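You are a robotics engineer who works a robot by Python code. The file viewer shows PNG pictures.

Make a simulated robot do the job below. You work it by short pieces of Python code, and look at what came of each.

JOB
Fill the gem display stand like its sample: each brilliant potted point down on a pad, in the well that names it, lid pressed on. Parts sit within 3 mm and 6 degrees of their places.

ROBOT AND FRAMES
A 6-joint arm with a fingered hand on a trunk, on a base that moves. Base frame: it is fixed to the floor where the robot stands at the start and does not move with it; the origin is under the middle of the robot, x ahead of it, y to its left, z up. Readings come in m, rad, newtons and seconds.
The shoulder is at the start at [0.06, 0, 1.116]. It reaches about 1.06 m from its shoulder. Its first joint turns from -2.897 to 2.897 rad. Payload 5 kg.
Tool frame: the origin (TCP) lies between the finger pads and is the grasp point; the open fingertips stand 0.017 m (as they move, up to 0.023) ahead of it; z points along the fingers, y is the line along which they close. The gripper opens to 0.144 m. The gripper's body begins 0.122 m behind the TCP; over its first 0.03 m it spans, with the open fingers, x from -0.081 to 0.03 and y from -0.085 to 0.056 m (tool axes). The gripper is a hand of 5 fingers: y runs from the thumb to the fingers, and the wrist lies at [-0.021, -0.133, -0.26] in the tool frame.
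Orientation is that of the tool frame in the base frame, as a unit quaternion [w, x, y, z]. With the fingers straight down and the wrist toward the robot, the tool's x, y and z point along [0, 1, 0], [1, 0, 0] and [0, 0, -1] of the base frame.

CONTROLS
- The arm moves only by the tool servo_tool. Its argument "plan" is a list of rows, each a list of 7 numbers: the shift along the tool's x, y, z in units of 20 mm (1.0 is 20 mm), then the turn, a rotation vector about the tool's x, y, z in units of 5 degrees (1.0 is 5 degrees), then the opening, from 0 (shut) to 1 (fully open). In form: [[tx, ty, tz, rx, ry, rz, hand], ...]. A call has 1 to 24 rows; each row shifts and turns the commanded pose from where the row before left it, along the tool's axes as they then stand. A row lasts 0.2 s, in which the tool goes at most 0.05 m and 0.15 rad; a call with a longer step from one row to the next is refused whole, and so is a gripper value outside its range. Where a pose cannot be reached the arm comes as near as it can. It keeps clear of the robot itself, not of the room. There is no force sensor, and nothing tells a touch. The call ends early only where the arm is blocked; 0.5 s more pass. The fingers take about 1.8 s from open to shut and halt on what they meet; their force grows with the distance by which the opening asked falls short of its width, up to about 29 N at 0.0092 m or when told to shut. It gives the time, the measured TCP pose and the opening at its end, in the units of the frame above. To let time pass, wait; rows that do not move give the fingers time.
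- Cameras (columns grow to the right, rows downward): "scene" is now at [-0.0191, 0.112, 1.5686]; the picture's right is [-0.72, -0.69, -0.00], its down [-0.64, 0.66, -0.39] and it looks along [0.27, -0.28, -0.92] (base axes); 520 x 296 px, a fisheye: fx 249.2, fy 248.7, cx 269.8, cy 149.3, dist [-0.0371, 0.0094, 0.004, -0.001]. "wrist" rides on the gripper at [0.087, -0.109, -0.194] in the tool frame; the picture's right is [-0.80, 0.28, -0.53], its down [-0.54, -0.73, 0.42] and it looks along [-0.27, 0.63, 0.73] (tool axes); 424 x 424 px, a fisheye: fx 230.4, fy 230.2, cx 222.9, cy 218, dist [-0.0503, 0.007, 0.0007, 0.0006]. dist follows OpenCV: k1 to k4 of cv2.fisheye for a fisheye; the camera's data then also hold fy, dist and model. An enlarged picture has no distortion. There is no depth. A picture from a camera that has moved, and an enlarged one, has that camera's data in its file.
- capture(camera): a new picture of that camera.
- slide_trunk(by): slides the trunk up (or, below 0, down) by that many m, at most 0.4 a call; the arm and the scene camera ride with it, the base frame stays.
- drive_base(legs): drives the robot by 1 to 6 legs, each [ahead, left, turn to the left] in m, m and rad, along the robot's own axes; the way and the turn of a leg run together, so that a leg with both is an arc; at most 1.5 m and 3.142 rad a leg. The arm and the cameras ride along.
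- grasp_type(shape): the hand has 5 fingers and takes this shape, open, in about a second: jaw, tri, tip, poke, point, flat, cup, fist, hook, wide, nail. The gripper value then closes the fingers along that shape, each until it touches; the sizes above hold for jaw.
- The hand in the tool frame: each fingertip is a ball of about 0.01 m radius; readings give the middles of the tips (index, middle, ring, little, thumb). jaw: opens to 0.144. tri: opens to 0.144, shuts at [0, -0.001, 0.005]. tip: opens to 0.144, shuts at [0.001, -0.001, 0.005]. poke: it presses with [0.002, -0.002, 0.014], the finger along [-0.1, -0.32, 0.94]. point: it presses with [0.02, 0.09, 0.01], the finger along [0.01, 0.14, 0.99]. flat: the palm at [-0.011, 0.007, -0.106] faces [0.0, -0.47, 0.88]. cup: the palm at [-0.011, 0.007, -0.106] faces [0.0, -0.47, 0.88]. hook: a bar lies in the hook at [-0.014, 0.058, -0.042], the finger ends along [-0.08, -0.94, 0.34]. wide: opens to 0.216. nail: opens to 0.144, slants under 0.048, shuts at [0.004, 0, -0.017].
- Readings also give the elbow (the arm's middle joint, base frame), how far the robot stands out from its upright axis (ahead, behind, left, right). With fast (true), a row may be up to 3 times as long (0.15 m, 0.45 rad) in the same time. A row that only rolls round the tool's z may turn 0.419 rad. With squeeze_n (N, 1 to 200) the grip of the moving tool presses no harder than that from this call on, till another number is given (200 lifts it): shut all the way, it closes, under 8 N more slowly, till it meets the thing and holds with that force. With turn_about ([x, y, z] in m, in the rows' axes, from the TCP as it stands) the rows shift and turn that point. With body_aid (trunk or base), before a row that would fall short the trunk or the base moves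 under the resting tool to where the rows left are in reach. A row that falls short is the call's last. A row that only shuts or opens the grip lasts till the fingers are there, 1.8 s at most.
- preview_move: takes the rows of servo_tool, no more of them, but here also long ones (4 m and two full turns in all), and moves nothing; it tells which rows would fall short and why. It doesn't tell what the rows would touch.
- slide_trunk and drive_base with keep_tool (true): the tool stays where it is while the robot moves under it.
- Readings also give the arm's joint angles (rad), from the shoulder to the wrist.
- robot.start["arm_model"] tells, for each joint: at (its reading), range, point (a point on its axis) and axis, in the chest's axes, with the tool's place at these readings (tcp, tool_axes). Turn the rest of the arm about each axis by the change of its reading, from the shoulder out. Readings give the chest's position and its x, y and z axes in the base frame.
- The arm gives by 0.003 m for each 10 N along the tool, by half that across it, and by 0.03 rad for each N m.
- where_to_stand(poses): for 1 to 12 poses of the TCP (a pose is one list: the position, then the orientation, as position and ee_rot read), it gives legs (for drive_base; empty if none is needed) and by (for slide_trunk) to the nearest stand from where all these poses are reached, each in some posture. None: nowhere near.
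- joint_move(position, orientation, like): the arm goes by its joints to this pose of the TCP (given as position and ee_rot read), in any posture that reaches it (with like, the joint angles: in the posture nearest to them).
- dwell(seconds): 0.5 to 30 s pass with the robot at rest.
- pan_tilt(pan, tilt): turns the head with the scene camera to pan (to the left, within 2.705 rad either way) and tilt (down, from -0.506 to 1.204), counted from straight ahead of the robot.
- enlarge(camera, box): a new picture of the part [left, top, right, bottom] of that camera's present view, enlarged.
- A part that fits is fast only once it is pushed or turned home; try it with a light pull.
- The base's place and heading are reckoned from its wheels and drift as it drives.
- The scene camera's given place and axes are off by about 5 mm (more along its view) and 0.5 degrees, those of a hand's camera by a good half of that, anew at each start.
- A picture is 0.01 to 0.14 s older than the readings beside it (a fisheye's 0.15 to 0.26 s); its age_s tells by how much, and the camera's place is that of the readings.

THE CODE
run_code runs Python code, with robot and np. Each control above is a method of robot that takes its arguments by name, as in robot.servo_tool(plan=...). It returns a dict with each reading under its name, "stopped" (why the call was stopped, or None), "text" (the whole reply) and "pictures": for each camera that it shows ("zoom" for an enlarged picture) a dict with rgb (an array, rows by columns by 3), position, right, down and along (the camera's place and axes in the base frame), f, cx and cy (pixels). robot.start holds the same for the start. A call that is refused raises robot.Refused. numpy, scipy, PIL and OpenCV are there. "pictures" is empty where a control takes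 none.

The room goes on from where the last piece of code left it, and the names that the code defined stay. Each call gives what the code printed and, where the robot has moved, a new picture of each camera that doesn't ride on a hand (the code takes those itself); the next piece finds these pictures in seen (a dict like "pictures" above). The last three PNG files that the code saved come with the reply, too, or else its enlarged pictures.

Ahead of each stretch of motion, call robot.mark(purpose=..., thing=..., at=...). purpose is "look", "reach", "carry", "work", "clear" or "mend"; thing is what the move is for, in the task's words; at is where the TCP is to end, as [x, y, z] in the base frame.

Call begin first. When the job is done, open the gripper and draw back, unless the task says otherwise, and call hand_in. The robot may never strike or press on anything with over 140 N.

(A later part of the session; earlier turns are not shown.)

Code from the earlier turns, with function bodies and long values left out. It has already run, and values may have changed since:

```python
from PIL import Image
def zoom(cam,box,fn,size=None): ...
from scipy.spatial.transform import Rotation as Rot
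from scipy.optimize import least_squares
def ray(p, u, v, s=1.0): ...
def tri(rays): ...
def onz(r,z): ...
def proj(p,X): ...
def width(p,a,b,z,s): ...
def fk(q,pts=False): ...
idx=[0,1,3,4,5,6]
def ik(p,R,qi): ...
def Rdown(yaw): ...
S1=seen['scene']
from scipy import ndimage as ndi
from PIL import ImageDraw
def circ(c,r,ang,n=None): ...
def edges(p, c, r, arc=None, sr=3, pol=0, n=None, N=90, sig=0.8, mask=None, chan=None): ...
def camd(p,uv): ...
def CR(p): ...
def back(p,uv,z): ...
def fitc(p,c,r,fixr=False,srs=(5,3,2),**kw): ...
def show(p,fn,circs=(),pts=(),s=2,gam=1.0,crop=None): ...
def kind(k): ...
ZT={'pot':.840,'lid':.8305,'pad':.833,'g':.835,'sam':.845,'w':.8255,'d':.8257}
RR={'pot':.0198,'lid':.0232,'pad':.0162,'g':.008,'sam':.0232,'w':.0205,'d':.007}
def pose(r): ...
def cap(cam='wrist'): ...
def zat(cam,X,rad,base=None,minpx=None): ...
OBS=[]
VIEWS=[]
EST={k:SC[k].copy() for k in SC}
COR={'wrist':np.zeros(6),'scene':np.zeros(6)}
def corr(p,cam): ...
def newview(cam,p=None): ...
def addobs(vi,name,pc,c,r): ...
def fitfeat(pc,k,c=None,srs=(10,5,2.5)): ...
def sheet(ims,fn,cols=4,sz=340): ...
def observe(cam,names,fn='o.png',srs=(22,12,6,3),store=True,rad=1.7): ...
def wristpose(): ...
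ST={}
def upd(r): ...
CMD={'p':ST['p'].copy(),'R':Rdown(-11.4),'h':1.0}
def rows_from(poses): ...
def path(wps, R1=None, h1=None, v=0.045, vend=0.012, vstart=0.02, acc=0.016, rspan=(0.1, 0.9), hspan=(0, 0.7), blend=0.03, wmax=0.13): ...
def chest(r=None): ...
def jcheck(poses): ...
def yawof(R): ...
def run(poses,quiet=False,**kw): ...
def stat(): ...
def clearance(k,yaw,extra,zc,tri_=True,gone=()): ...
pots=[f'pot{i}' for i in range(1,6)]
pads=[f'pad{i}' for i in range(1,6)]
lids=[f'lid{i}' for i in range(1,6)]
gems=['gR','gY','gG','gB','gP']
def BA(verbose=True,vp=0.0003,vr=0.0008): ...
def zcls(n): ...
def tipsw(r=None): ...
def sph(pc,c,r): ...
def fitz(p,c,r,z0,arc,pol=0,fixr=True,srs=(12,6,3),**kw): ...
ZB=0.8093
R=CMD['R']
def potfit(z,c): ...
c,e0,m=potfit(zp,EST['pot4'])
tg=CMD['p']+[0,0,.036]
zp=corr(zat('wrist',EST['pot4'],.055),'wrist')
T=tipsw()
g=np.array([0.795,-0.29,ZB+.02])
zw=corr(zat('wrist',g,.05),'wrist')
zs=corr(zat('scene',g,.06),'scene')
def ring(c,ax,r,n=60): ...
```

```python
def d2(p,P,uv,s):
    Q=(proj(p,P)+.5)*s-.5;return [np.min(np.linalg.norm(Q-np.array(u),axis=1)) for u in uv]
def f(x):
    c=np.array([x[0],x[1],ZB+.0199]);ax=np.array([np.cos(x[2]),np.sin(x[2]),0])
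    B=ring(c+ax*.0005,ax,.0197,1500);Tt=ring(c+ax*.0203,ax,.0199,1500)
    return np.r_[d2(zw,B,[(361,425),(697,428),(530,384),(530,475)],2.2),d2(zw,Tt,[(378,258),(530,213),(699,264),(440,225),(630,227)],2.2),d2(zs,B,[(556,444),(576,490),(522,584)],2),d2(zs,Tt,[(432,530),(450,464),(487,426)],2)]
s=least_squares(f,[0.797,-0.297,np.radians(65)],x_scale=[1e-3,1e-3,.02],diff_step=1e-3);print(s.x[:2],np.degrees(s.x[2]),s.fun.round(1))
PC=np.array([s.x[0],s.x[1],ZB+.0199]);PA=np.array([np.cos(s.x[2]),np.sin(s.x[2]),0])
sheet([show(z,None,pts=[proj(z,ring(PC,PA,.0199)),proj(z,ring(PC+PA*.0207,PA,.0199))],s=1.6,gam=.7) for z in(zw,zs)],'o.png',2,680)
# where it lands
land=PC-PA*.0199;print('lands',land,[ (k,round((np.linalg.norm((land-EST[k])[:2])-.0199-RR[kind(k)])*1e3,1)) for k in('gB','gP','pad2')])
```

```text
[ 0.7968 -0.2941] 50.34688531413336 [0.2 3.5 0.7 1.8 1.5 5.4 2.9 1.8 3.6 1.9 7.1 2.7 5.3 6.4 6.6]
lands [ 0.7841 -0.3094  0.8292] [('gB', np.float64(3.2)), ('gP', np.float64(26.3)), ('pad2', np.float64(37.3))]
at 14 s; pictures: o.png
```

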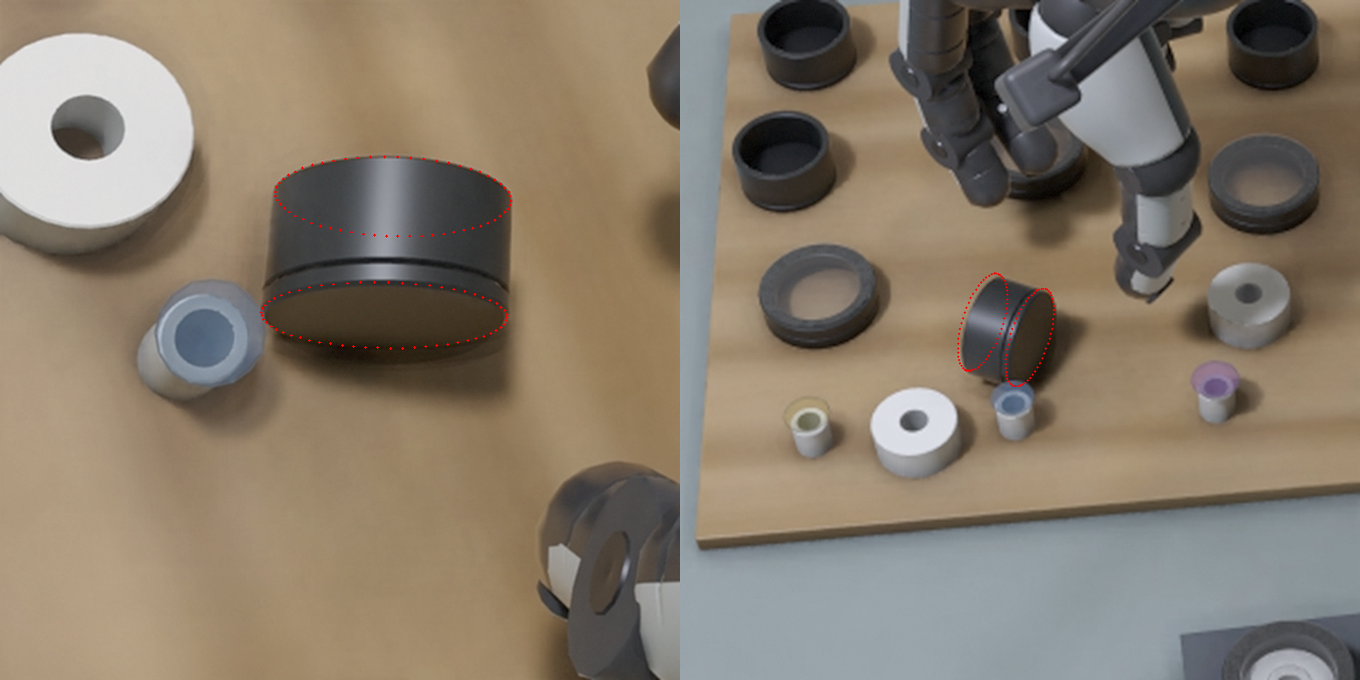

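```python
o,C=chest()
def jac(q):
    J=np.zeros((3,7));p0,_=fk(q)
    for i in idx:
        d=q.copy();d[i]+=1e-4;J[:,i]=C@(fk(d)[0]-p0)/1e-4
    return J
qa=np.array([-0.185, 0.531, 0.0, 1.752, 0.717, 0.463, -1.328])
print('fk check',C@fk(qa)[0]+o, C@fk(np.array(ST['r']['joint angles']))[0]+o,ST['p'])
qa,_=ik(C.T@(np.array([0.8136,-0.3175,0.90])-o),C.T@Rdown(28),qa)
qb,_=ik(C.T@(np.array([0.8236,-0.3196,0.8301])-o),C.T@Rdown(28),qa)
print(qb-qa);print((jac((qa+qb)/2)*(qb-qa)*1e3).round(1))
sv=dict(CMD);CMD['p']=np.array([0.8136,-0.3175,0.90]);t_=np.array([0.8236,-0.3196,0.8301])
print(np.array(rows_from(path([t_+[0,0,.035],t_],v=.03,vend=.008,acc=.012))).round(2));CMD.update(sv)
```

```text
fk check [ 0.8151 -0.3163  0.9012] [ 0.825 -0.317  0.867] [ 0.8244 -0.3182  0.8675]
[ 0.0033  0.1459  0.     -0.0335  0.2637 -0.0708 -0.2467]
[[  0.2 -36.5   0.   17.4  16.3  10.6   2.2]
 [ -2.2   0.6   0.   -0.3  28.9 -16.3 -12.9]
 [  0.  -96.2   0.   14.3  15.9  -0.8  -3.2]]
[[-0.16  0.2   0.88  0.    0.    0.    0.4 ]
 [-0.15  0.18  1.34  0.    0.    0.    0.4 ]
 [-0.01  0.01  0.91  0.    0.    0.    0.4 ]
 [ 0.    0.    0.36  0.    0.    0.    0.4 ]]
at 14 s; pictures: none, as the robot has not moved
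```

```python
LAT=np.array([PA[1],-PA[0],0]);R=CMD['R'];mid=R@np.array(ST['r']['fingertips'][1])
b0=PC+PA*.040-LAT*.006;b0[2]=ZB+.0365
tg=b0-mid-np.array([.0008,.0010,.001])
robot.mark(purpose='mend',thing='pot',at=tg.tolist())
def seq(*specs):
    sv=dict(CMD);out=[]
    for wps,kw in specs:
        pp=path(wps,**kw);out+=pp;CMD['p'],CMD['R'],CMD['h']=pp[-1]
    CMD.update(sv);return out
pp=seq(([(CMD['p']+tg)/2*[1,1,0]+[0.003,0.003,.874],np.r_[tg[:2],.870]],dict(v=.018,vstart=.01,vend=.007,acc=.006)),([tg],dict(v=.005,vstart=.005,vend=.003,acc=.002)))
jcheck(pp);r=run(pp)
def look(X,rw=.05,rs=.06,circs=(),extra=None,gam=.7,tips=True):
    T=tipsw();ims=[];zz=[]
    for cam,rad in(('wrist',rw),('scene',rs)):
        z=corr(zat(cam,X,rad),cam);zz.append(z)
        ims.append(show(z,None,circs=circs,pts=([sph(z,T[i],.01) for i in((0,1,4) if ST['r']['shape']=='tri' else (0,4))] if tips else [])+([proj(z,e) for e in extra] if extra else []),s=800/z['rgb'].shape[0],gam=gam))
    sheet(ims,'o.png',2,800);return zz
zz=look(PC+PA*.015,extra=[ring(PC,PA,.0199),ring(PC+PA*.0207,PA,.0199)])
print('ball rel',((tipsw()[1]-PC)@PA*1e3).round(1),((tipsw()[1]-PC)@LAT*1e3).round(1),((tipsw()[1][2]-ZB)*1e3).round(1))
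```

```text
ik err 0.0 min|J6| 0.3 max step 0.04 end [-0.28  0.54  0.    1.9   1.12  0.3  -1.6 ]
t 16.1 pos [ 0.7783 -0.2679  0.853 ] err mm [1.8 0.7 2.7] rot err deg [ 0.06  0.1  -0.01] w 0.0569 J [-0.279, 0.545, 0.0, 1.887, 1.093, 0.305, -1.567] chest z 1.1161
  tips [[0.0125, 0.0387, 0.0056], [-0.0118, 0.0395, 0.0055], [-0.035, -0.0096, -0.0792], [-0.052, -0.0122, -0.0881], [-0.0001, -0.0401, 0.0044]]
ball rel 40.4 -5.0 38.1
at 16 s; pictures: scene, o.png
```

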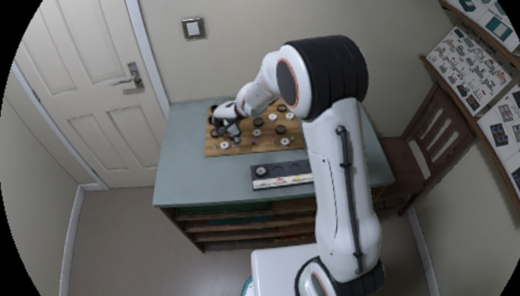

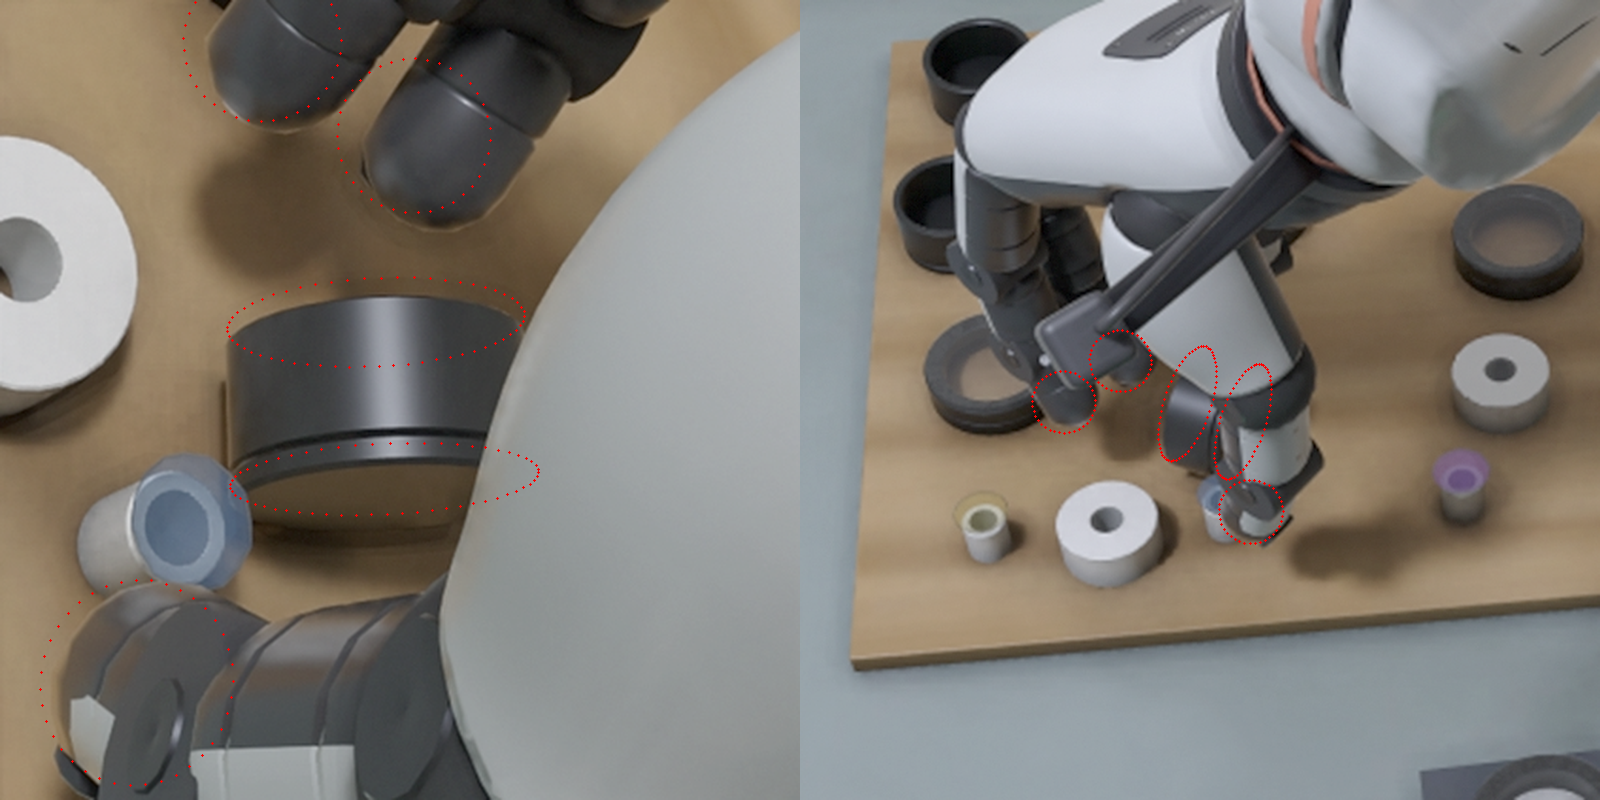

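```python
zg=corr(zat('wrist',EST['gB'],.02),'wrist');zq=corr(zat('wrist',EST['pad1'],.025),'wrist')
c,rp,e0,m=fitc(zq,EST['pad1'],.0163,srs=(20,8,3),pol=-1);print((c-EST['pad1'])*1e3,rp*2e3,m)
zw=corr(zat('wrist',PC+PA*.005,.04),'wrist')
sheet([show(zg,None,s=2),show(zw,None,s=2,pts=[proj(zw,ring(PC,PA,.0199)),proj(zw,ring(PC+PA*.0207,PA,.0199))])],'o.png',2,800)
print(ST['r']['text'])
```

```text
[-0.1348 -1.7532  0.    ] 32.55070150261156 0.024501132349565025
time: 16.1
position: [0.7783, -0.2679, 0.853]
ee_rot: [-0.001, 0.515, 0.857, 0.0]
gripper_width: 0.0569
shape: tri
fingertips: [[0.0125, 0.0387, 0.0056], [-0.0118, 0.0395, 0.0055], [-0.035, -0.0096, -0.0792], [-0.052, -0.0122, -0.0881], [-0.0001, -0.0401, 0.0044]]
joint angles: [-0.279, 0.545, 0.0, 1.887, 1.093, 0.305, -1.567]
elbow: [0.375, -0.3731, 1.3972]
joints allow a turn about the tool's z of: [0.175, -1.745]
trunk travel left (down, up): [-0.525, 0.065]
robot x, y, heading: [0.097, -0.3788, -0.192]
stands out: [0.73, 0.319, 0.319, 0.319]
chest position: [0.1, -0.378, 1.1161]
chest axes: [[0.9803, -0.1976, -0.0013], [0.1976, 0.9803, -0.001], [0.0015, 0.0007, 1.0]]
head pan, tilt: [-0.099, 0.918]
at 16 s; pictures: o.png
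```

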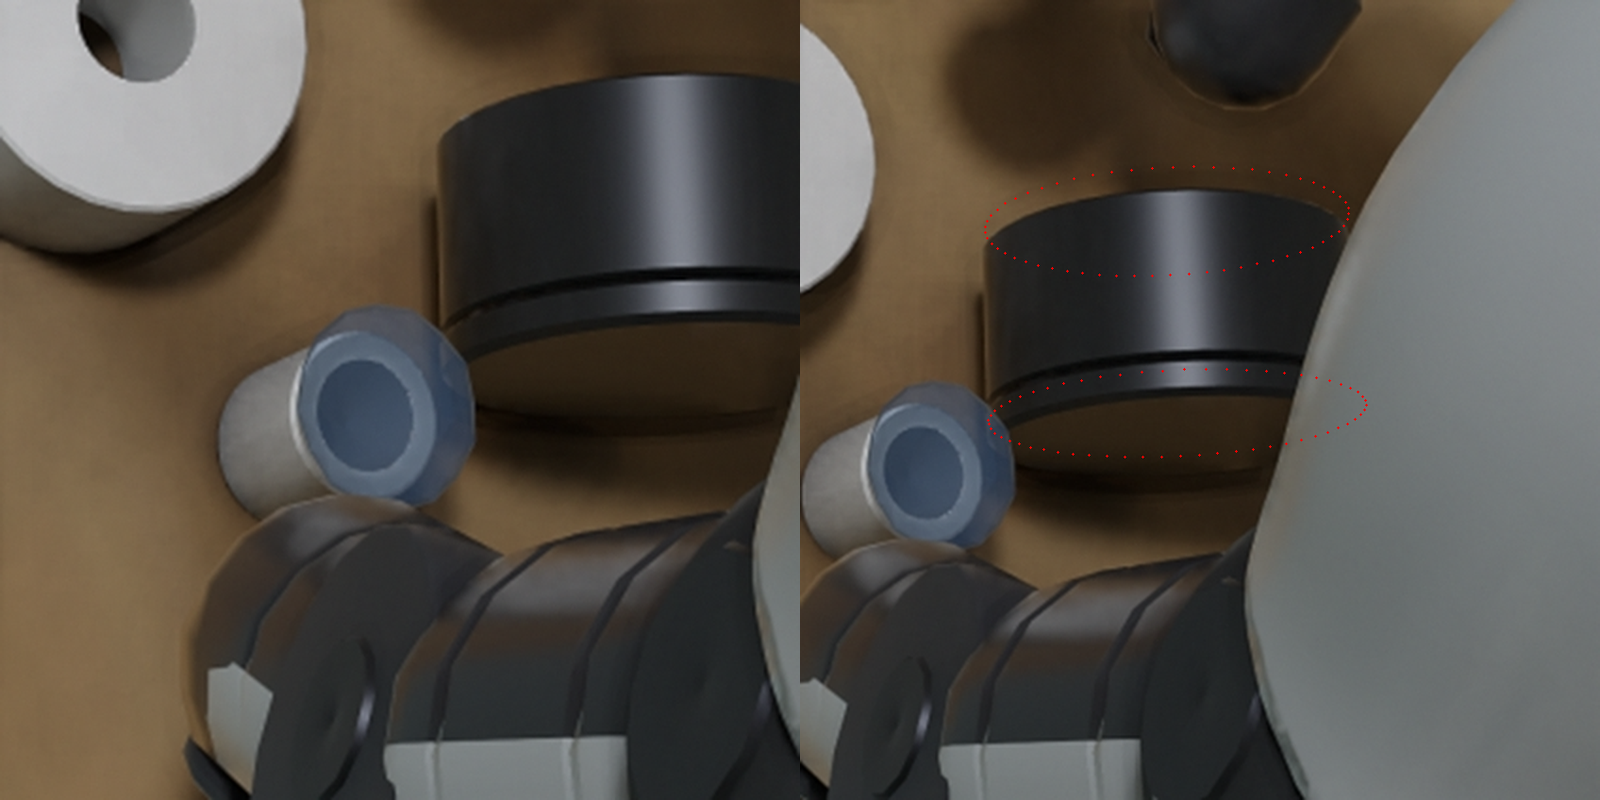

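```python
p=cap('scene');print(p['position'],p['along'],S1['position'],S1['along'])
_=observe('scene',['pad1','pad2','pad3','pad5','wR','wY','dR','lid3'],srs=(10,5,3),store=False,fn='o2.png')
p=corr(cap('wrist'),'wrist');show(p,'w.png',circs=[(EST[k],RR[kind(k)]) for k in EST])
_=observe('wrist',['pad1','pad2','pad3','lid1','lid4','pot2','wR','sample'],srs=(20,8,3),store=False)
```

```text
[ 0.1454 -0.2356  1.5858] [ 0.5793 -0.1786 -0.7953] [ 0.1426 -0.2379  1.5861] [ 0.5806 -0.1775 -0.7946]
pad1 [ 0.7738 -0.2429  0.8239] d [-0.37 -0.64] D 32.79 m 0.05 90
pad2 [ 0.7984 -0.3823  0.8239] d [-0.36 -0.8 ] D 32.7 m 0.06 90
pad3 [ 0.721  -0.4762  0.8239] d [-0.58 -0.68] D 32.85 m 0.05 90
pad5 [ 0.8518 -0.5448  0.8239] d [-0.71 -0.63] D 32.82 m 0.07 90
wR [ 0.6012 -0.4091  0.8182] d [-0.38 -0.51] D 41.08 m 0.06 90
wY [ 0.591  -0.4723  0.8182] d [-0.44 -0.44] D 41.05 m 0.06 90
dR [ 0.5629 -0.4029  0.8188] d [-0.49 -0.45] D 14.11 m 0.06 90
lid3 [ 0.8621 -0.4063  0.8205] d [-0.69 -0.72] D 46.45 m 0.04 40
pad1 [ 0.774  -0.244   0.8239] d [-0.13 -1.75] D 32.55 m 0.03 90
pad2 [ 0.7985 -0.3826  0.8239] d [-0.23 -1.11] D 32.64 m 0.02 62
pad3 [ 0.7216 -0.4761  0.8239] d [ 0.06 -0.57] D 32.64 m 0.03 90
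lid1 [ 0.856  -0.2199  0.8205] d [-0.17 -1.79] D 46.18 m 0.05 22
lid4 [ 0.7931 -0.4842  0.8205] d [ 0.11 -1.31] D 46.28 m 0.05 40
pot2 [ 0.9276 -0.2234  0.83  ] d [-2.75 -6.55] D 49.27 m 0.05 13
wR [ 0.6016 -0.4086  0.8182] d [0. 0.] D 41.16 m 9 0
sample [ 0.6131 -0.3428  0.8377] d [0.98 2.2 ] D 53.61 m 0.14 20
at 16 s; pictures: o2.png, w.png, o.png
```

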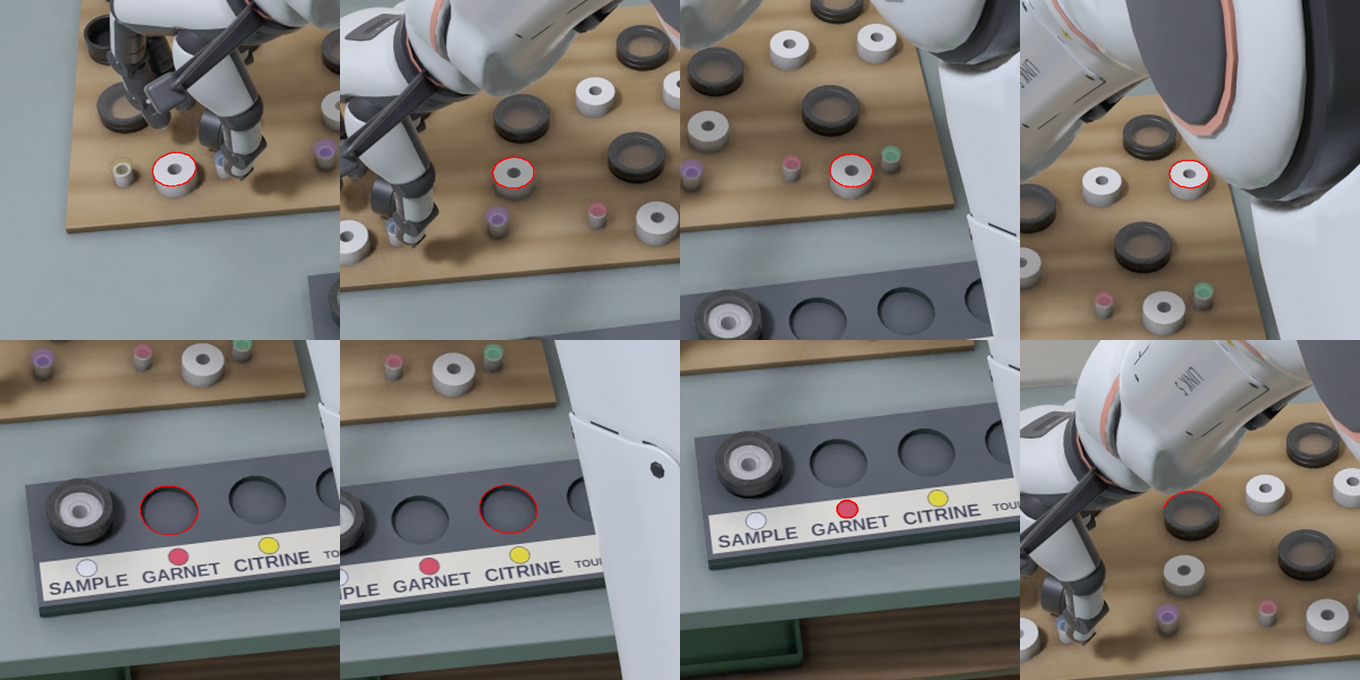

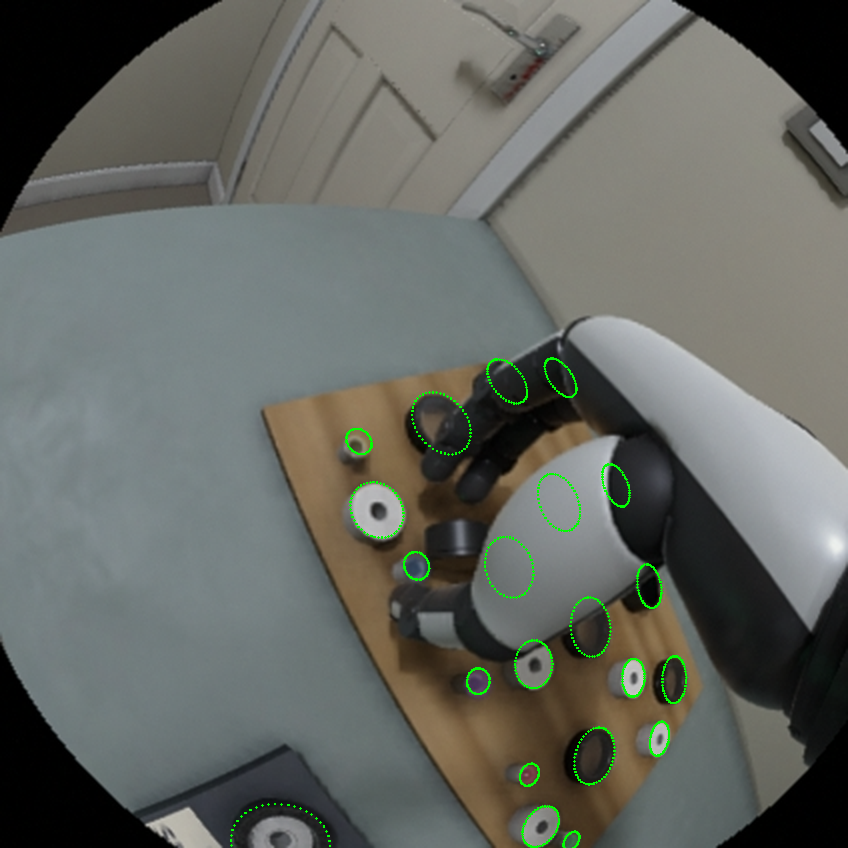

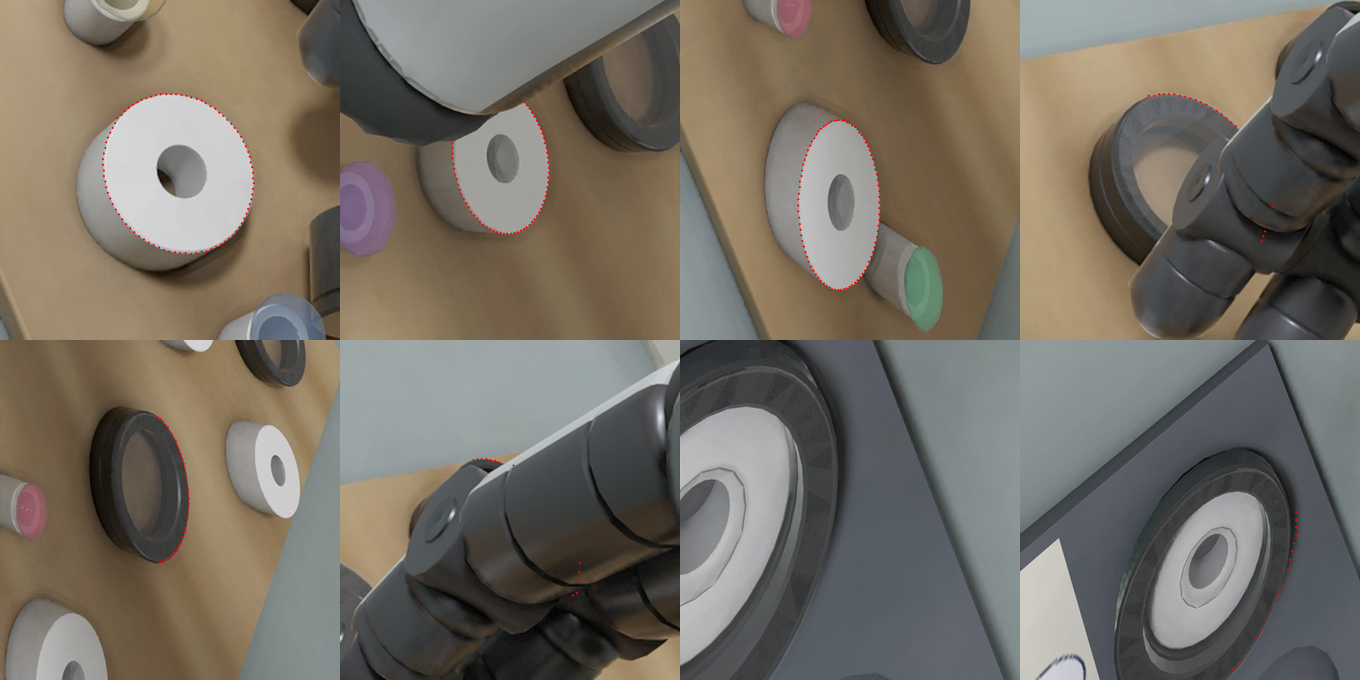

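```python
p1=CMD['p']-PA*.0100+LAT*.004+[0,0,-.003]
p2=p1-PA*.021+LAT*.013+[0,0,.003]
robot.mark(purpose='mend',thing='pot',at=p2.tolist())
pp=path([p1,p2],v=.0032,vstart=.003,vend=.003,blend=.003);jcheck(pp);r=run(pp)
zz=look(PC-PA*.015,rw=.06,rs=.07)
```

```text
ik err 0.0 min|J6| 0.31 max step 0.02 end [-0.21  0.53  0.    1.92  1.15  0.35 -1.71]
t 18.9 pos [ 0.7705 -0.3007  0.851 ] err mm [0.7 2.6 0.7] rot err deg [ 0.1  -0.06 -0.01] w 0.0569 J [-0.211, 0.527, 0.0, 1.916, 1.134, 0.347, -1.684] chest z 1.1162
  tips [[0.0125, 0.0387, 0.0056], [-0.0118, 0.0395, 0.0055], [-0.035, -0.0096, -0.0792], [-0.052, -0.0122, -0.0881], [-0.0001, -0.0401, 0.0044]]
at 19 s; pictures: scene, o.png
```

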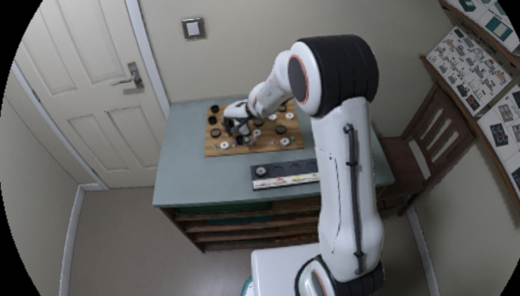

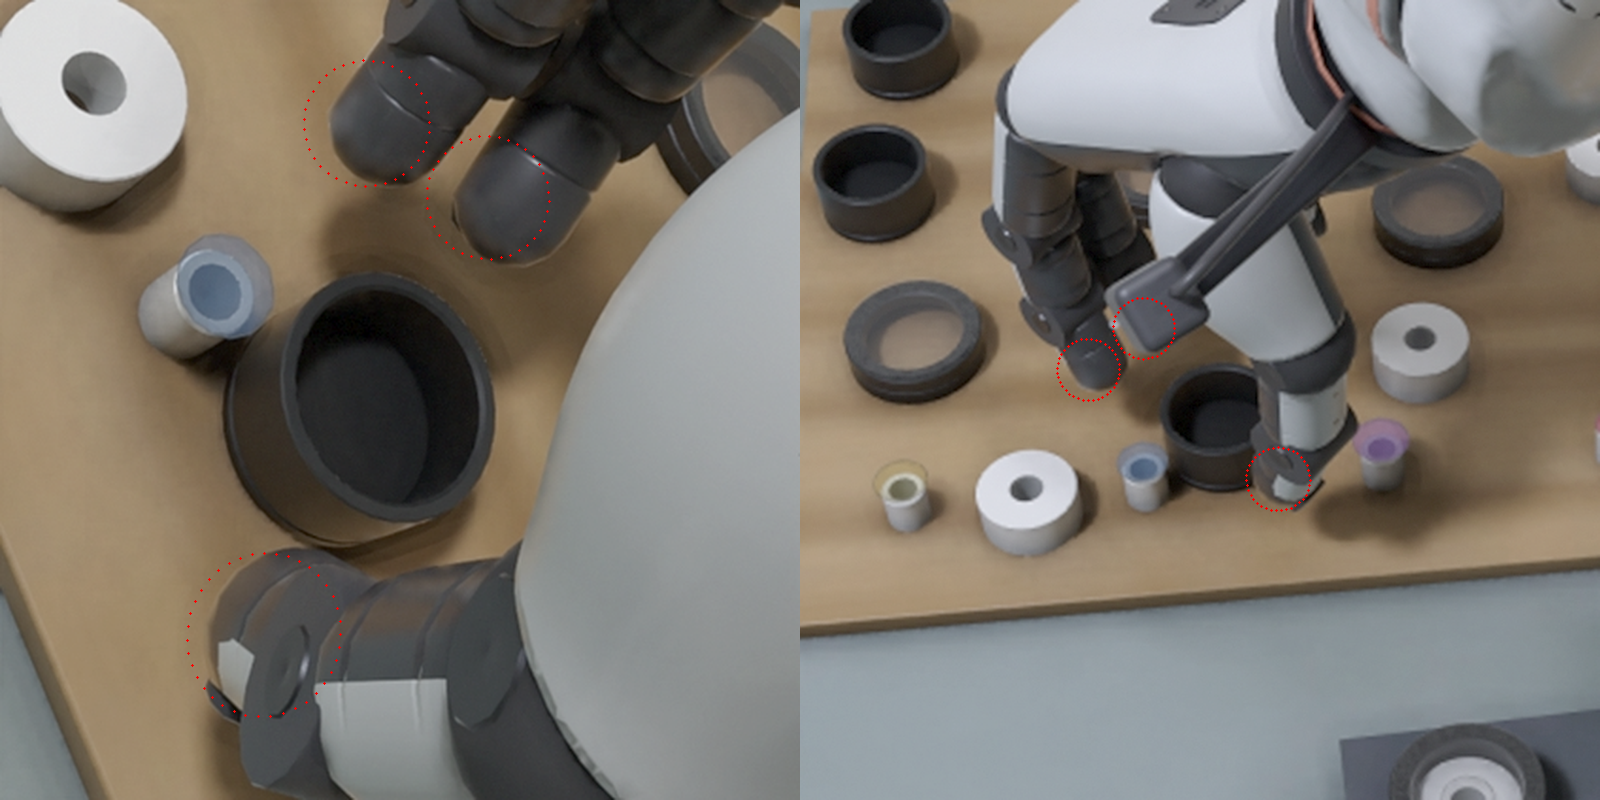

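```python
def applyv(p,cam,vx):
    q={k:v for k,v in p.items()};o,R=p.get('raw',(np.array(p['position']),CR(p)))
    x=COR[cam]+vx;q['position']=o+R@x[3:];q['right'],q['down'],q['along']=(R@Rot.from_rotvec(x[:3]).as_matrix()).T;q['raw']=(o,R);return q
def fitlm(z,k,srs,c=None):
    t=kind(k);c=EST[k] if c is None else c
    if t=='pad': return fitc(z,c,RR[t],srs=srs,pol=-1)
    if t=='w': return fitc(z,c,RR[t],srs=srs)
    if t=='d': return fitc(z,c,RR[t],srs=srs,pol=1)
    return fitc(z,c,RR[t],srs=srs,arc=(95,265),pol=1,fixr=True)
def handmask():
    # hand silhouette in the wrist picture (native px), fingers from the readings
    m=Image.new('L',(424,424));d=ImageDraw.Draw(m)
    d.polygon([(x/2,y/2) for x,y in[(560,325),(600,312),(660,332),(848,470),(848,770),(790,720),(720,690),(660,570),(520,662),(470,655),(440,650),(400,635),(385,605),(400,580),(465,580),(475,545),(490,500),(450,510),(415,475),(430,435),(470,395),(495,365)]],fill=1)
    return ndi.binary_dilation(np.array(m)>0,iterations=2)
HM=handmask()
def visible(p,k,extra=None):
    uv=proj(p,circ(EST[k],RR[kind(k)],np.linspace(0,2*np.pi,24,endpoint=False)))
    if uv.min()<4 or uv.max()>419 or np.hypot(*(uv-[222.9,218]).T).max()>225:return 0
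    return 1-HM[uv[:,1].astype(int),uv[:,0].astype(int)].mean()
LIVE=set(pots+pads+lids+['wR','wY','wG','wB','wP','dR','dY','dG','dB','dP'])-{'pot4'}
MOUNTS=[];LOG=[];LOC={}
def locate(names=None,skip=(),store=True,fn=None,maxn=9,verbose=True):
    vi,p=newview('wrist');pc=corr(p,'wrist')
    MOUNTS.append((ST['R'].T@(p['position']-ST['p']),ST['R'].T@CR(p)))
    if names is None:
        names=[k for k in LIVE if k not in skip and visible(pc,k)>0.97]
        names=sorted(names,key=lambda k:np.linalg.norm(EST[k]-ST['p'])*(0.6 if kind(k) in('pad','w') else 1))[:maxn]
    Z={k:zat('wrist',EST[k],RR[kind(k)]*1.5+.002,pc,minpx=50) for k in names}
    vx=np.zeros(6);good={}
    for it,srs in enumerate([(30,14,6,3),(6,3),(3,2)]):
        good={};ims=[]
        for k in names:
            z=applyv(Z[k],'wrist',vx);c,r,e,m=fitlm(z,k,srs)
            if it==2 and fn:ims.append(show(z,None,pts=[e],s=1,gam=.7))
            if m<0.12 and len(e)>(60 if kind(k) in('pad','w','d') else 30) and abs(r-RR[kind(k)])<.0005:
                d=CR(z).T@(c-z['position']);good[k]=(d/np.linalg.norm(d),r/np.linalg.norm(d))
        def f(x,raw=False):
            q=applyv(p,'wrist',x);R=CR(q)
            e=[np.cross(EST[k]-q['position'],R@good[k][0])/(1e-3 if raw else (.0001 if kind(k) in('pad','w') else .0002)) for k in good]
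            return np.array(e) if raw else np.r_[np.ravel(e),x[:3]/.002,x[3:]/.001]
        vx=least_squares(f,vx,x_scale=1e-3,loss='soft_l1',f_scale=2).x
    e=np.linalg.norm(f(vx,True).reshape(-1,3),axis=1)
    if store:
        for k,ee in zip(good,e):
            if ee<.8:OBS.append((vi,k,*good[k]))
    VIEWS[vi]['vx']=vx;LOC.update(vi=vi,p=p);settool()
    if fn:sheet(ims,fn)
    if verbose:print('lm',{k:round(float(x),2) for k,x in zip(good,e)},'bad',[k for k in names if k not in good]);pl()
    LOG.append(dict(t=ST['r']['time'],cmd=CMD['p'].copy(),cR=CMD['R'].copy(),read=ST['p'].copy(),true=LOC['tp'].copy(),tR=LOC['tR'].copy(),J=ST['r']['joint angles'],vi=vi))
def settool():
    vx=VIEWS[LOC['vi']]['vx'];p=LOC['p'];LOC['vx']=vx
    mo=np.mean([m[0] for m in MOUNTS],0);mR=Rot.from_matrix([m[1] for m in MOUNTS]).mean().as_matrix()
    Rc=CR(p)@Rot.from_rotvec(vx[:3]).as_matrix();oc=p['position']+CR(p)@vx[3:]
    LOC['tR']=Rc@mR.T;LOC['tp']=oc-LOC['tR']@mo
def pl(): print('true-read mm',((LOC['tp']-ST['p'])*1e3).round(2),'true-cmd mm',((LOC['tp']-CMD['p'])*1e3).round(2),'rot true-cmd',np.degrees(Rot.from_matrix(LOC['tR']@CMD['R'].T).as_rotvec()).round(2),'true',LOC['tp'])
def wz(X,rad): return applyv(zat('wrist',X,rad,applyv(LOC['p'],'wrist',LOC['vx'])),'wrist',LOC['vx'])
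locate(fn='o2.png')
BA(vp=.001,vr=.002);settool();pl()
g=np.r_[0.783,-0.311,ZT['pot']];z=wz(g,.032)
c,ro,e0,m=fitc(z,g,RR['pot'],arc=(95,265),pol=1,srs=(40,20,8,3),fixr=True);print(c,m)
c2,ri,e1,m=fitc(z,c,.017,pol=1,srs=(6,3));print(c2,ri*2e3,m)
show(z,'o.png',pts=[e0,e1],gam=.6);print(MOUNTS)
```

```text
lm {'pad1': 0.02, 'pad3': 0.02, 'pad4': 0.06, 'lid1': 0.1, 'pad5': 0.02, 'lid4': 0.3, 'lid5': 0.13} bad []
true-read mm [ 0.41 -0.64 -1.34] true-cmd mm [ 1.11  1.98 -0.64] rot true-cmd [ 0.14 -0.03 -0.07] true [ 0.7709 -0.3013  0.8497]
wrist rot deg [-0.25  0.14 -0.08] +- [0.12 0.1  0.12] mm [ 0.43 -0.99  0.63] +- [2.26 2.19 2.39]
scene rot deg [ 0.17 -0.06  0.18] mm [ 0.29  2.36 -0.48]
{'d': np.float64(0.8192), 'lid': np.float64(0.8214), 'pad': np.float64(0.8244), 'pot': np.float64(0.8309), 'w': np.float64(0.8186)} sd [2.7 2.7 2.6 3.3 2.6]
res mm rms 0.054 worst [(0, 'pot2', np.float64(0.18)), (3, 'lid4', np.float64(0.14)), (6, 'lid4', np.float64(0.13)), (0, 'lid4', np.float64(0.11))]
 view 3 wrist noise [ 0.04  0.04 -0.04] [ 0.1  -0.59 -0.92] {'lid': 46.87, 'pad': 32.72, 'pot': 39.66}
 view 6 wrist noise [-0.02  0.    0.03] [0.04 0.21 0.47] {'lid': 46.73, 'pad': 32.81}
true-read mm [ 0.21 -0.23 -0.46] true-cmd mm [0.91 2.4  0.24] rot true-cmd [ 0.11 -0.04 -0.04] true [ 0.7707 -0.3009  0.8505]
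[ 0.7799 -0.3097  0.8309] 0.14960499686684192
[ 0.7805 -0.3095  0.8309] 34.68735038788888 0.19209977067879622
[(array([ 0.0857, -0.1096, -0.1956]), array([[-0.796 , -0.5442, -0.2652],
       [ 0.2869, -0.7248,  0.6264],
       [-0.533 ,  0.4224,  0.7331]]))]
at 19 s; pictures: o2.png, o.png
```

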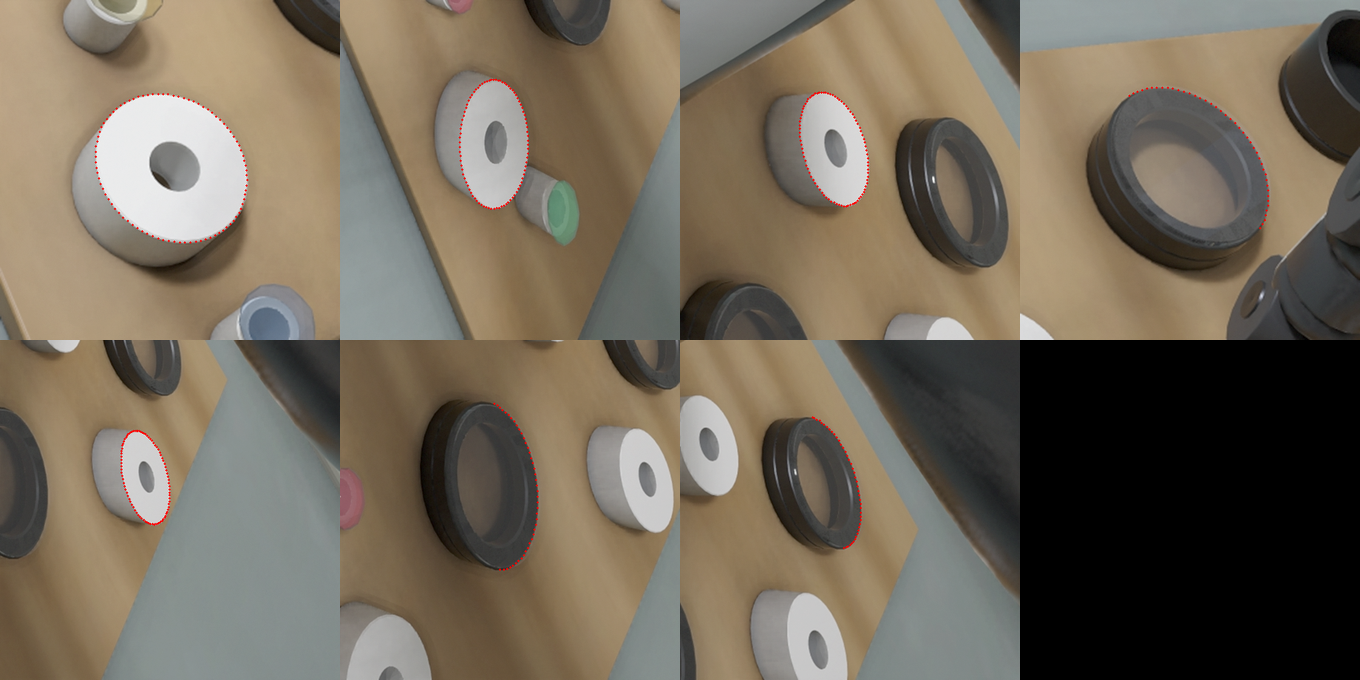

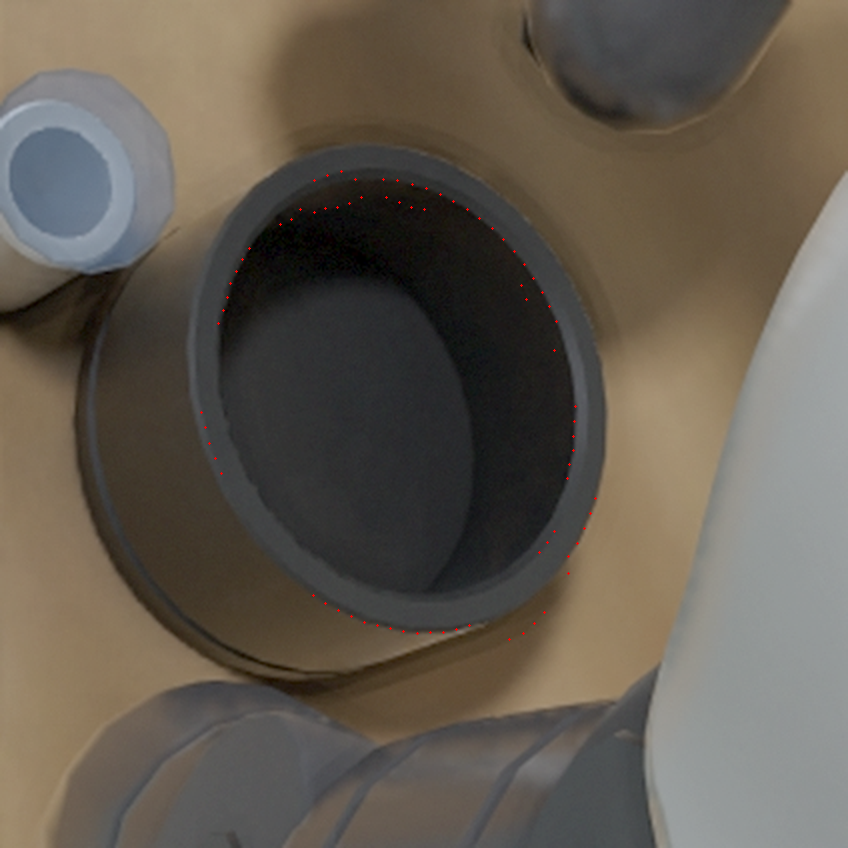

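```python
MO=np.array([0.0868,-0.1093,-0.1941])
MR=Rot.from_matrix([MOUNTS[0][1],np.array([[-0.7964,0.2855,-0.5333],[-0.5433,-0.725,0.4232],[-0.2658,0.6268,0.7325]]).T]).mean().as_matrix()
def settool():
    vx=VIEWS[LOC['vi']]['vx'];p=LOC['p'];LOC['vx']=vx
    Rc=CR(p)@Rot.from_rotvec(vx[:3]).as_matrix();oc=p['position']+CR(p)@vx[3:]
    LOC['tR']=Rc@MR.T;LOC['tp']=oc-LOC['tR']@MO
settool();pl()
# shape models: (dz from the top, radius, arc, polarity)
MODEL={'pot':[(0,.0199,(92,268),0),(0,.01695,(0,360),1),(-.0200,.01988,(-80,80),0)],
       'pad':[(0,.01633,(0,360),-1),(0,.00545,(0,360),1),(-.0140,.01633,(-75,75),0)],
       'lid':[(0,.0234,(95,265),0),(-.0109,.0234,(-80,80),0)]}
def gradim(p,sig):
    key='_g%g'%sig
    if key not in p:
        im=np.sqrt(p['rgb'].astype(float))*16
        p[key]=np.stack([ndi.gaussian_filter(im,(sig,sig,0),order=(0,1,0)),ndi.gaussian_filter(im,(sig,sig,0),order=(1,0,0))],-1)
    return p[key]
def coarse(p,c,model,span=.006,step=.0003,sig=1.8):
    G=gradim(p,sig);a0=np.arctan2(*(p['position'][:2]-c[:2])[::-1]);UV=[];NR=[];PO=[]
    for dz,r,arc,pol in model:
        ang=np.radians(np.arange(arc[0],arc[1],5))+a0;cc=c+[0,0,dz]
        uv=proj(p,circ(cc,r,ang));t=proj(p,circ(cc,r,ang+1e-3))-uv;t/=np.linalg.norm(t,axis=1)[:,None]
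        n=np.stack([t[:,1],-t[:,0]],1);n*=np.sign(np.sum(n*(uv-proj(p,cc)),1))[:,None];UV.append(uv);NR.append(n);PO+= [pol]*len(uv)
    UV=np.vstack(UV);NR=np.vstack(NR);PO=np.array(PO);H,W=G.shape[:2];best=(-1,None);c0=proj(p,c)[0]
    for dx in np.arange(-span,span+1e-9,step):
        for dy in np.arange(-span,span+1e-9,step):
            q=np.rint(UV+proj(p,c+[dx,dy,0])[0]-c0).astype(int);ok=(q[:,0]>=0)&(q[:,0]<W)&(q[:,1]>=0)&(q[:,1]<H)
            g=np.einsum('ncj,nj->nc',G[q[ok,1],q[ok,0]],NR[ok]);v=np.where(PO[ok]==0,np.linalg.norm(g,axis=1),np.maximum(0,PO[ok]*g.sum(1)/1.7))
            sc=np.sqrt(v).sum()
            if sc>best[0]:best=(sc,c+[dx,dy,0])
    return best[1]
def fitshape(ps,c,kind_,free='xy',span=.005,srs=(5,3,2),model=None,n0=(0,0),masks=None):
    ps=ps if isinstance(ps,list) else [ps];model=model or MODEL[kind_];c=np.array(c,float)
    if span: c=coarse(ps[0],c,model,span)
    x=np.r_[c,n0];fi=[0,1]+([2] if 'z' in free else [])+([3,4] if 't' in free else [])
    for sr in srs:
        E=[];ax=Rot.from_rotvec([x[3],x[4],0]).apply([0,0,1.])
        for j,p in enumerate(ps):
            for dz,r,arc,pol in model:
                e=edges(p,x[:3]+ax*dz,r,arc=arc,sr=sr,pol=pol,n=x[3:],mask=masks[j] if masks else None)
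                if len(e):E.append((j,dz,r,e,camd(p,e)@CR(p).T))
        def f(y):
            xx=x.copy();xx[fi]=y;ax=Rot.from_rotvec([xx[3],xx[4],0]).apply([0,0,1.]);out=[]
            for j,dz,r,e,d in E:
                o=ps[j]['position'];cc=xx[:3]+ax*dz;X=o+d*(((cc-o)@ax)/(d@ax))[:,None]
                out.append((np.linalg.norm(X-cc,axis=1)-r)*1e3*(1 if np.linalg.norm(o-cc)<.5 else .5))
            return np.concatenate(out)
        s=least_squares(f,x[fi],loss='cauchy',f_scale=.1,x_scale=np.array([1e-3,1e-3,1e-3,.03,.03])[fi]);x[fi]=s.x
    return x,[[e for j,_,_,e,_ in E if j==i] for i in range(len(ps))],float(np.median(np.abs(s.fun)))
x,e,m=fitshape(z,g,'pot');print(x,m)
x2,e,m=fitshape(z,x[:3],'pot',free='xyzt',span=0);print(x2,m)
show(z,'o.png',pts=e[0],gam=.6)
```

```text
true-read mm [ 0.4  -1.32  0.99] true-cmd mm [1.1  1.31 1.69] rot true-cmd [ 0.09 -0.02 -0.01] true [ 0.7709 -0.302   0.852 ]
[ 0.7827 -0.3083  0.8309  0.      0.    ] 0.08079484903158671
[ 0.783  -0.3083  0.8303 -0.0061 -0.01  ] 0.06821138610582644
at 19 s; pictures: o.png
```

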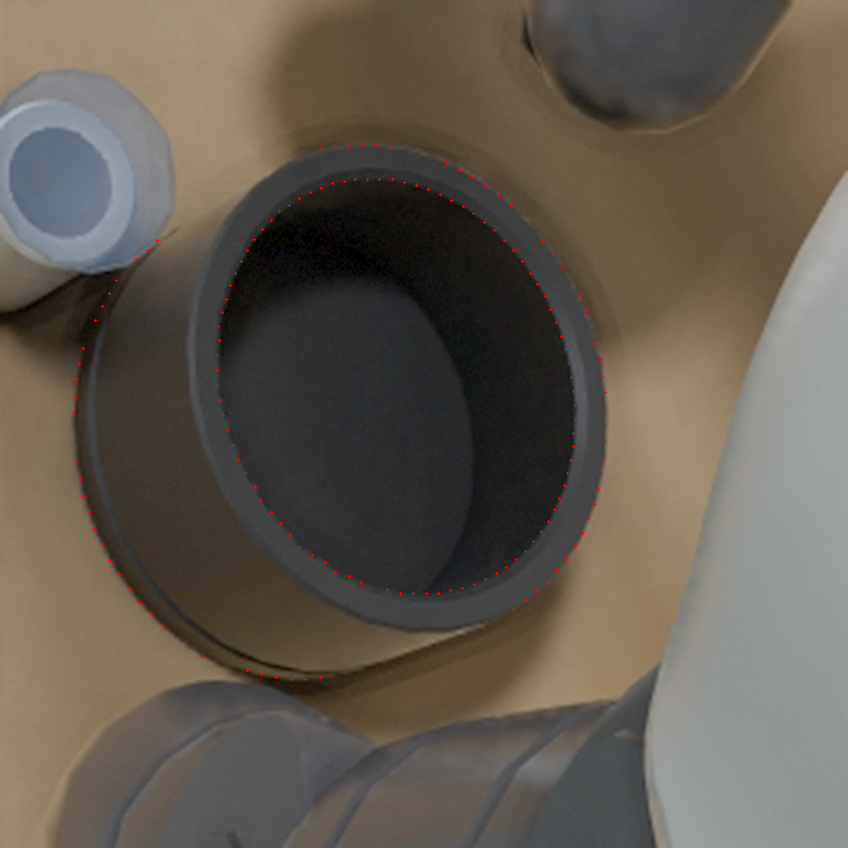

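```python
ZB=ZT['pad']-.0146
EST['pot4']=x[:3].copy()
def goal(tp):  # commanded position that should put the true TCP at tp
    return np.array(tp)-OFF
OFF=np.array([1.1,1.0,1.2])*1e-3
R=CMD['R'];tg=np.r_[EST['pot4'][:2],ZB+.0208]-R@[0.0005,.0008,0]
robot.mark(purpose='reach',thing='pot',at=tg.tolist())
g_=goal(tg)
pp=seq(([np.r_[g_[:2],CMD['p'][2]+.001]],dict(v=.005,vstart=.005,vend=.003)),([g_],dict(v=.004,vstart=.003,vend=.003,acc=.002)))
r=run(pp);locate()
z=wz(EST['pot4'],.04);x,e,m=fitshape(z,EST['pot4'],'pot',span=.003);print((x[:3]-EST['pot4'])*1e3,m,'in tool',LOC['tR'].T@(x[:3]-LOC['tp'])*1e3)
def tipsw(r=None): return np.array(ST['r']['fingertips'])@LOC['tR'].T+LOC['tp']
def look(X,rw=.05,rs=.06,circs=(),extra=None,gam=.7,tips=True,pts=()):
    T=tipsw();ims=[];zz=[]
    for cam,rad in(('wrist',rw),('scene',rs)):
        z=wz(X,rad) if cam=='wrist' else corr(zat(cam,X,rad),cam);zz.append(z)
        ims.append(show(z,None,circs=circs,pts=([sph(z,T[i],.01) for i in((0,1,4) if ST['r']['shape']=='tri' else (0,4))] if tips else [])+([proj(z,e) for e in extra] if extra else []),s=700/z['rgb'].shape[0],gam=gam))
    sheet(ims,'o.png',2,700);return zz
zz=look(EST['pot4'],circs=[(x[:3],.0199)])
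```

```text
t 21.3 pos [ 0.7824 -0.3086  0.8302] err mm [1.3 1.5 0.8] rot err deg [ 0.    0.   -0.01] w 0.0569 J [-0.199, 0.593, 0.0, 1.873, 1.192, 0.349, -1.759] chest z 1.1161
  tips [[0.0125, 0.0387, 0.0056], [-0.0118, 0.0395, 0.0055], [-0.035, -0.0096, -0.0792], [-0.052, -0.0122, -0.0881], [-0.0001, -0.0401, 0.0044]]
lm {'pad1': 0.03, 'pad3': 0.02, 'pad4': 0.03, 'lid1': 0.07, 'pad5': 0.02, 'lid4': 0.12, 'pot2': 0.05, 'lid5': 0.06} bad []
true-read mm [-0.62 -0.27  1.36] true-cmd mm [0.67 1.2  2.13] rot true-cmd [ 0.02  0.02 -0.01] true [ 0.7818 -0.3089  0.8316]
[ 0.0547 -0.0353  0.    ] 0.10110032513291171 in tool [0.0628 1.1141 0.6825]
at 21 s; pictures: scene, o.png
```

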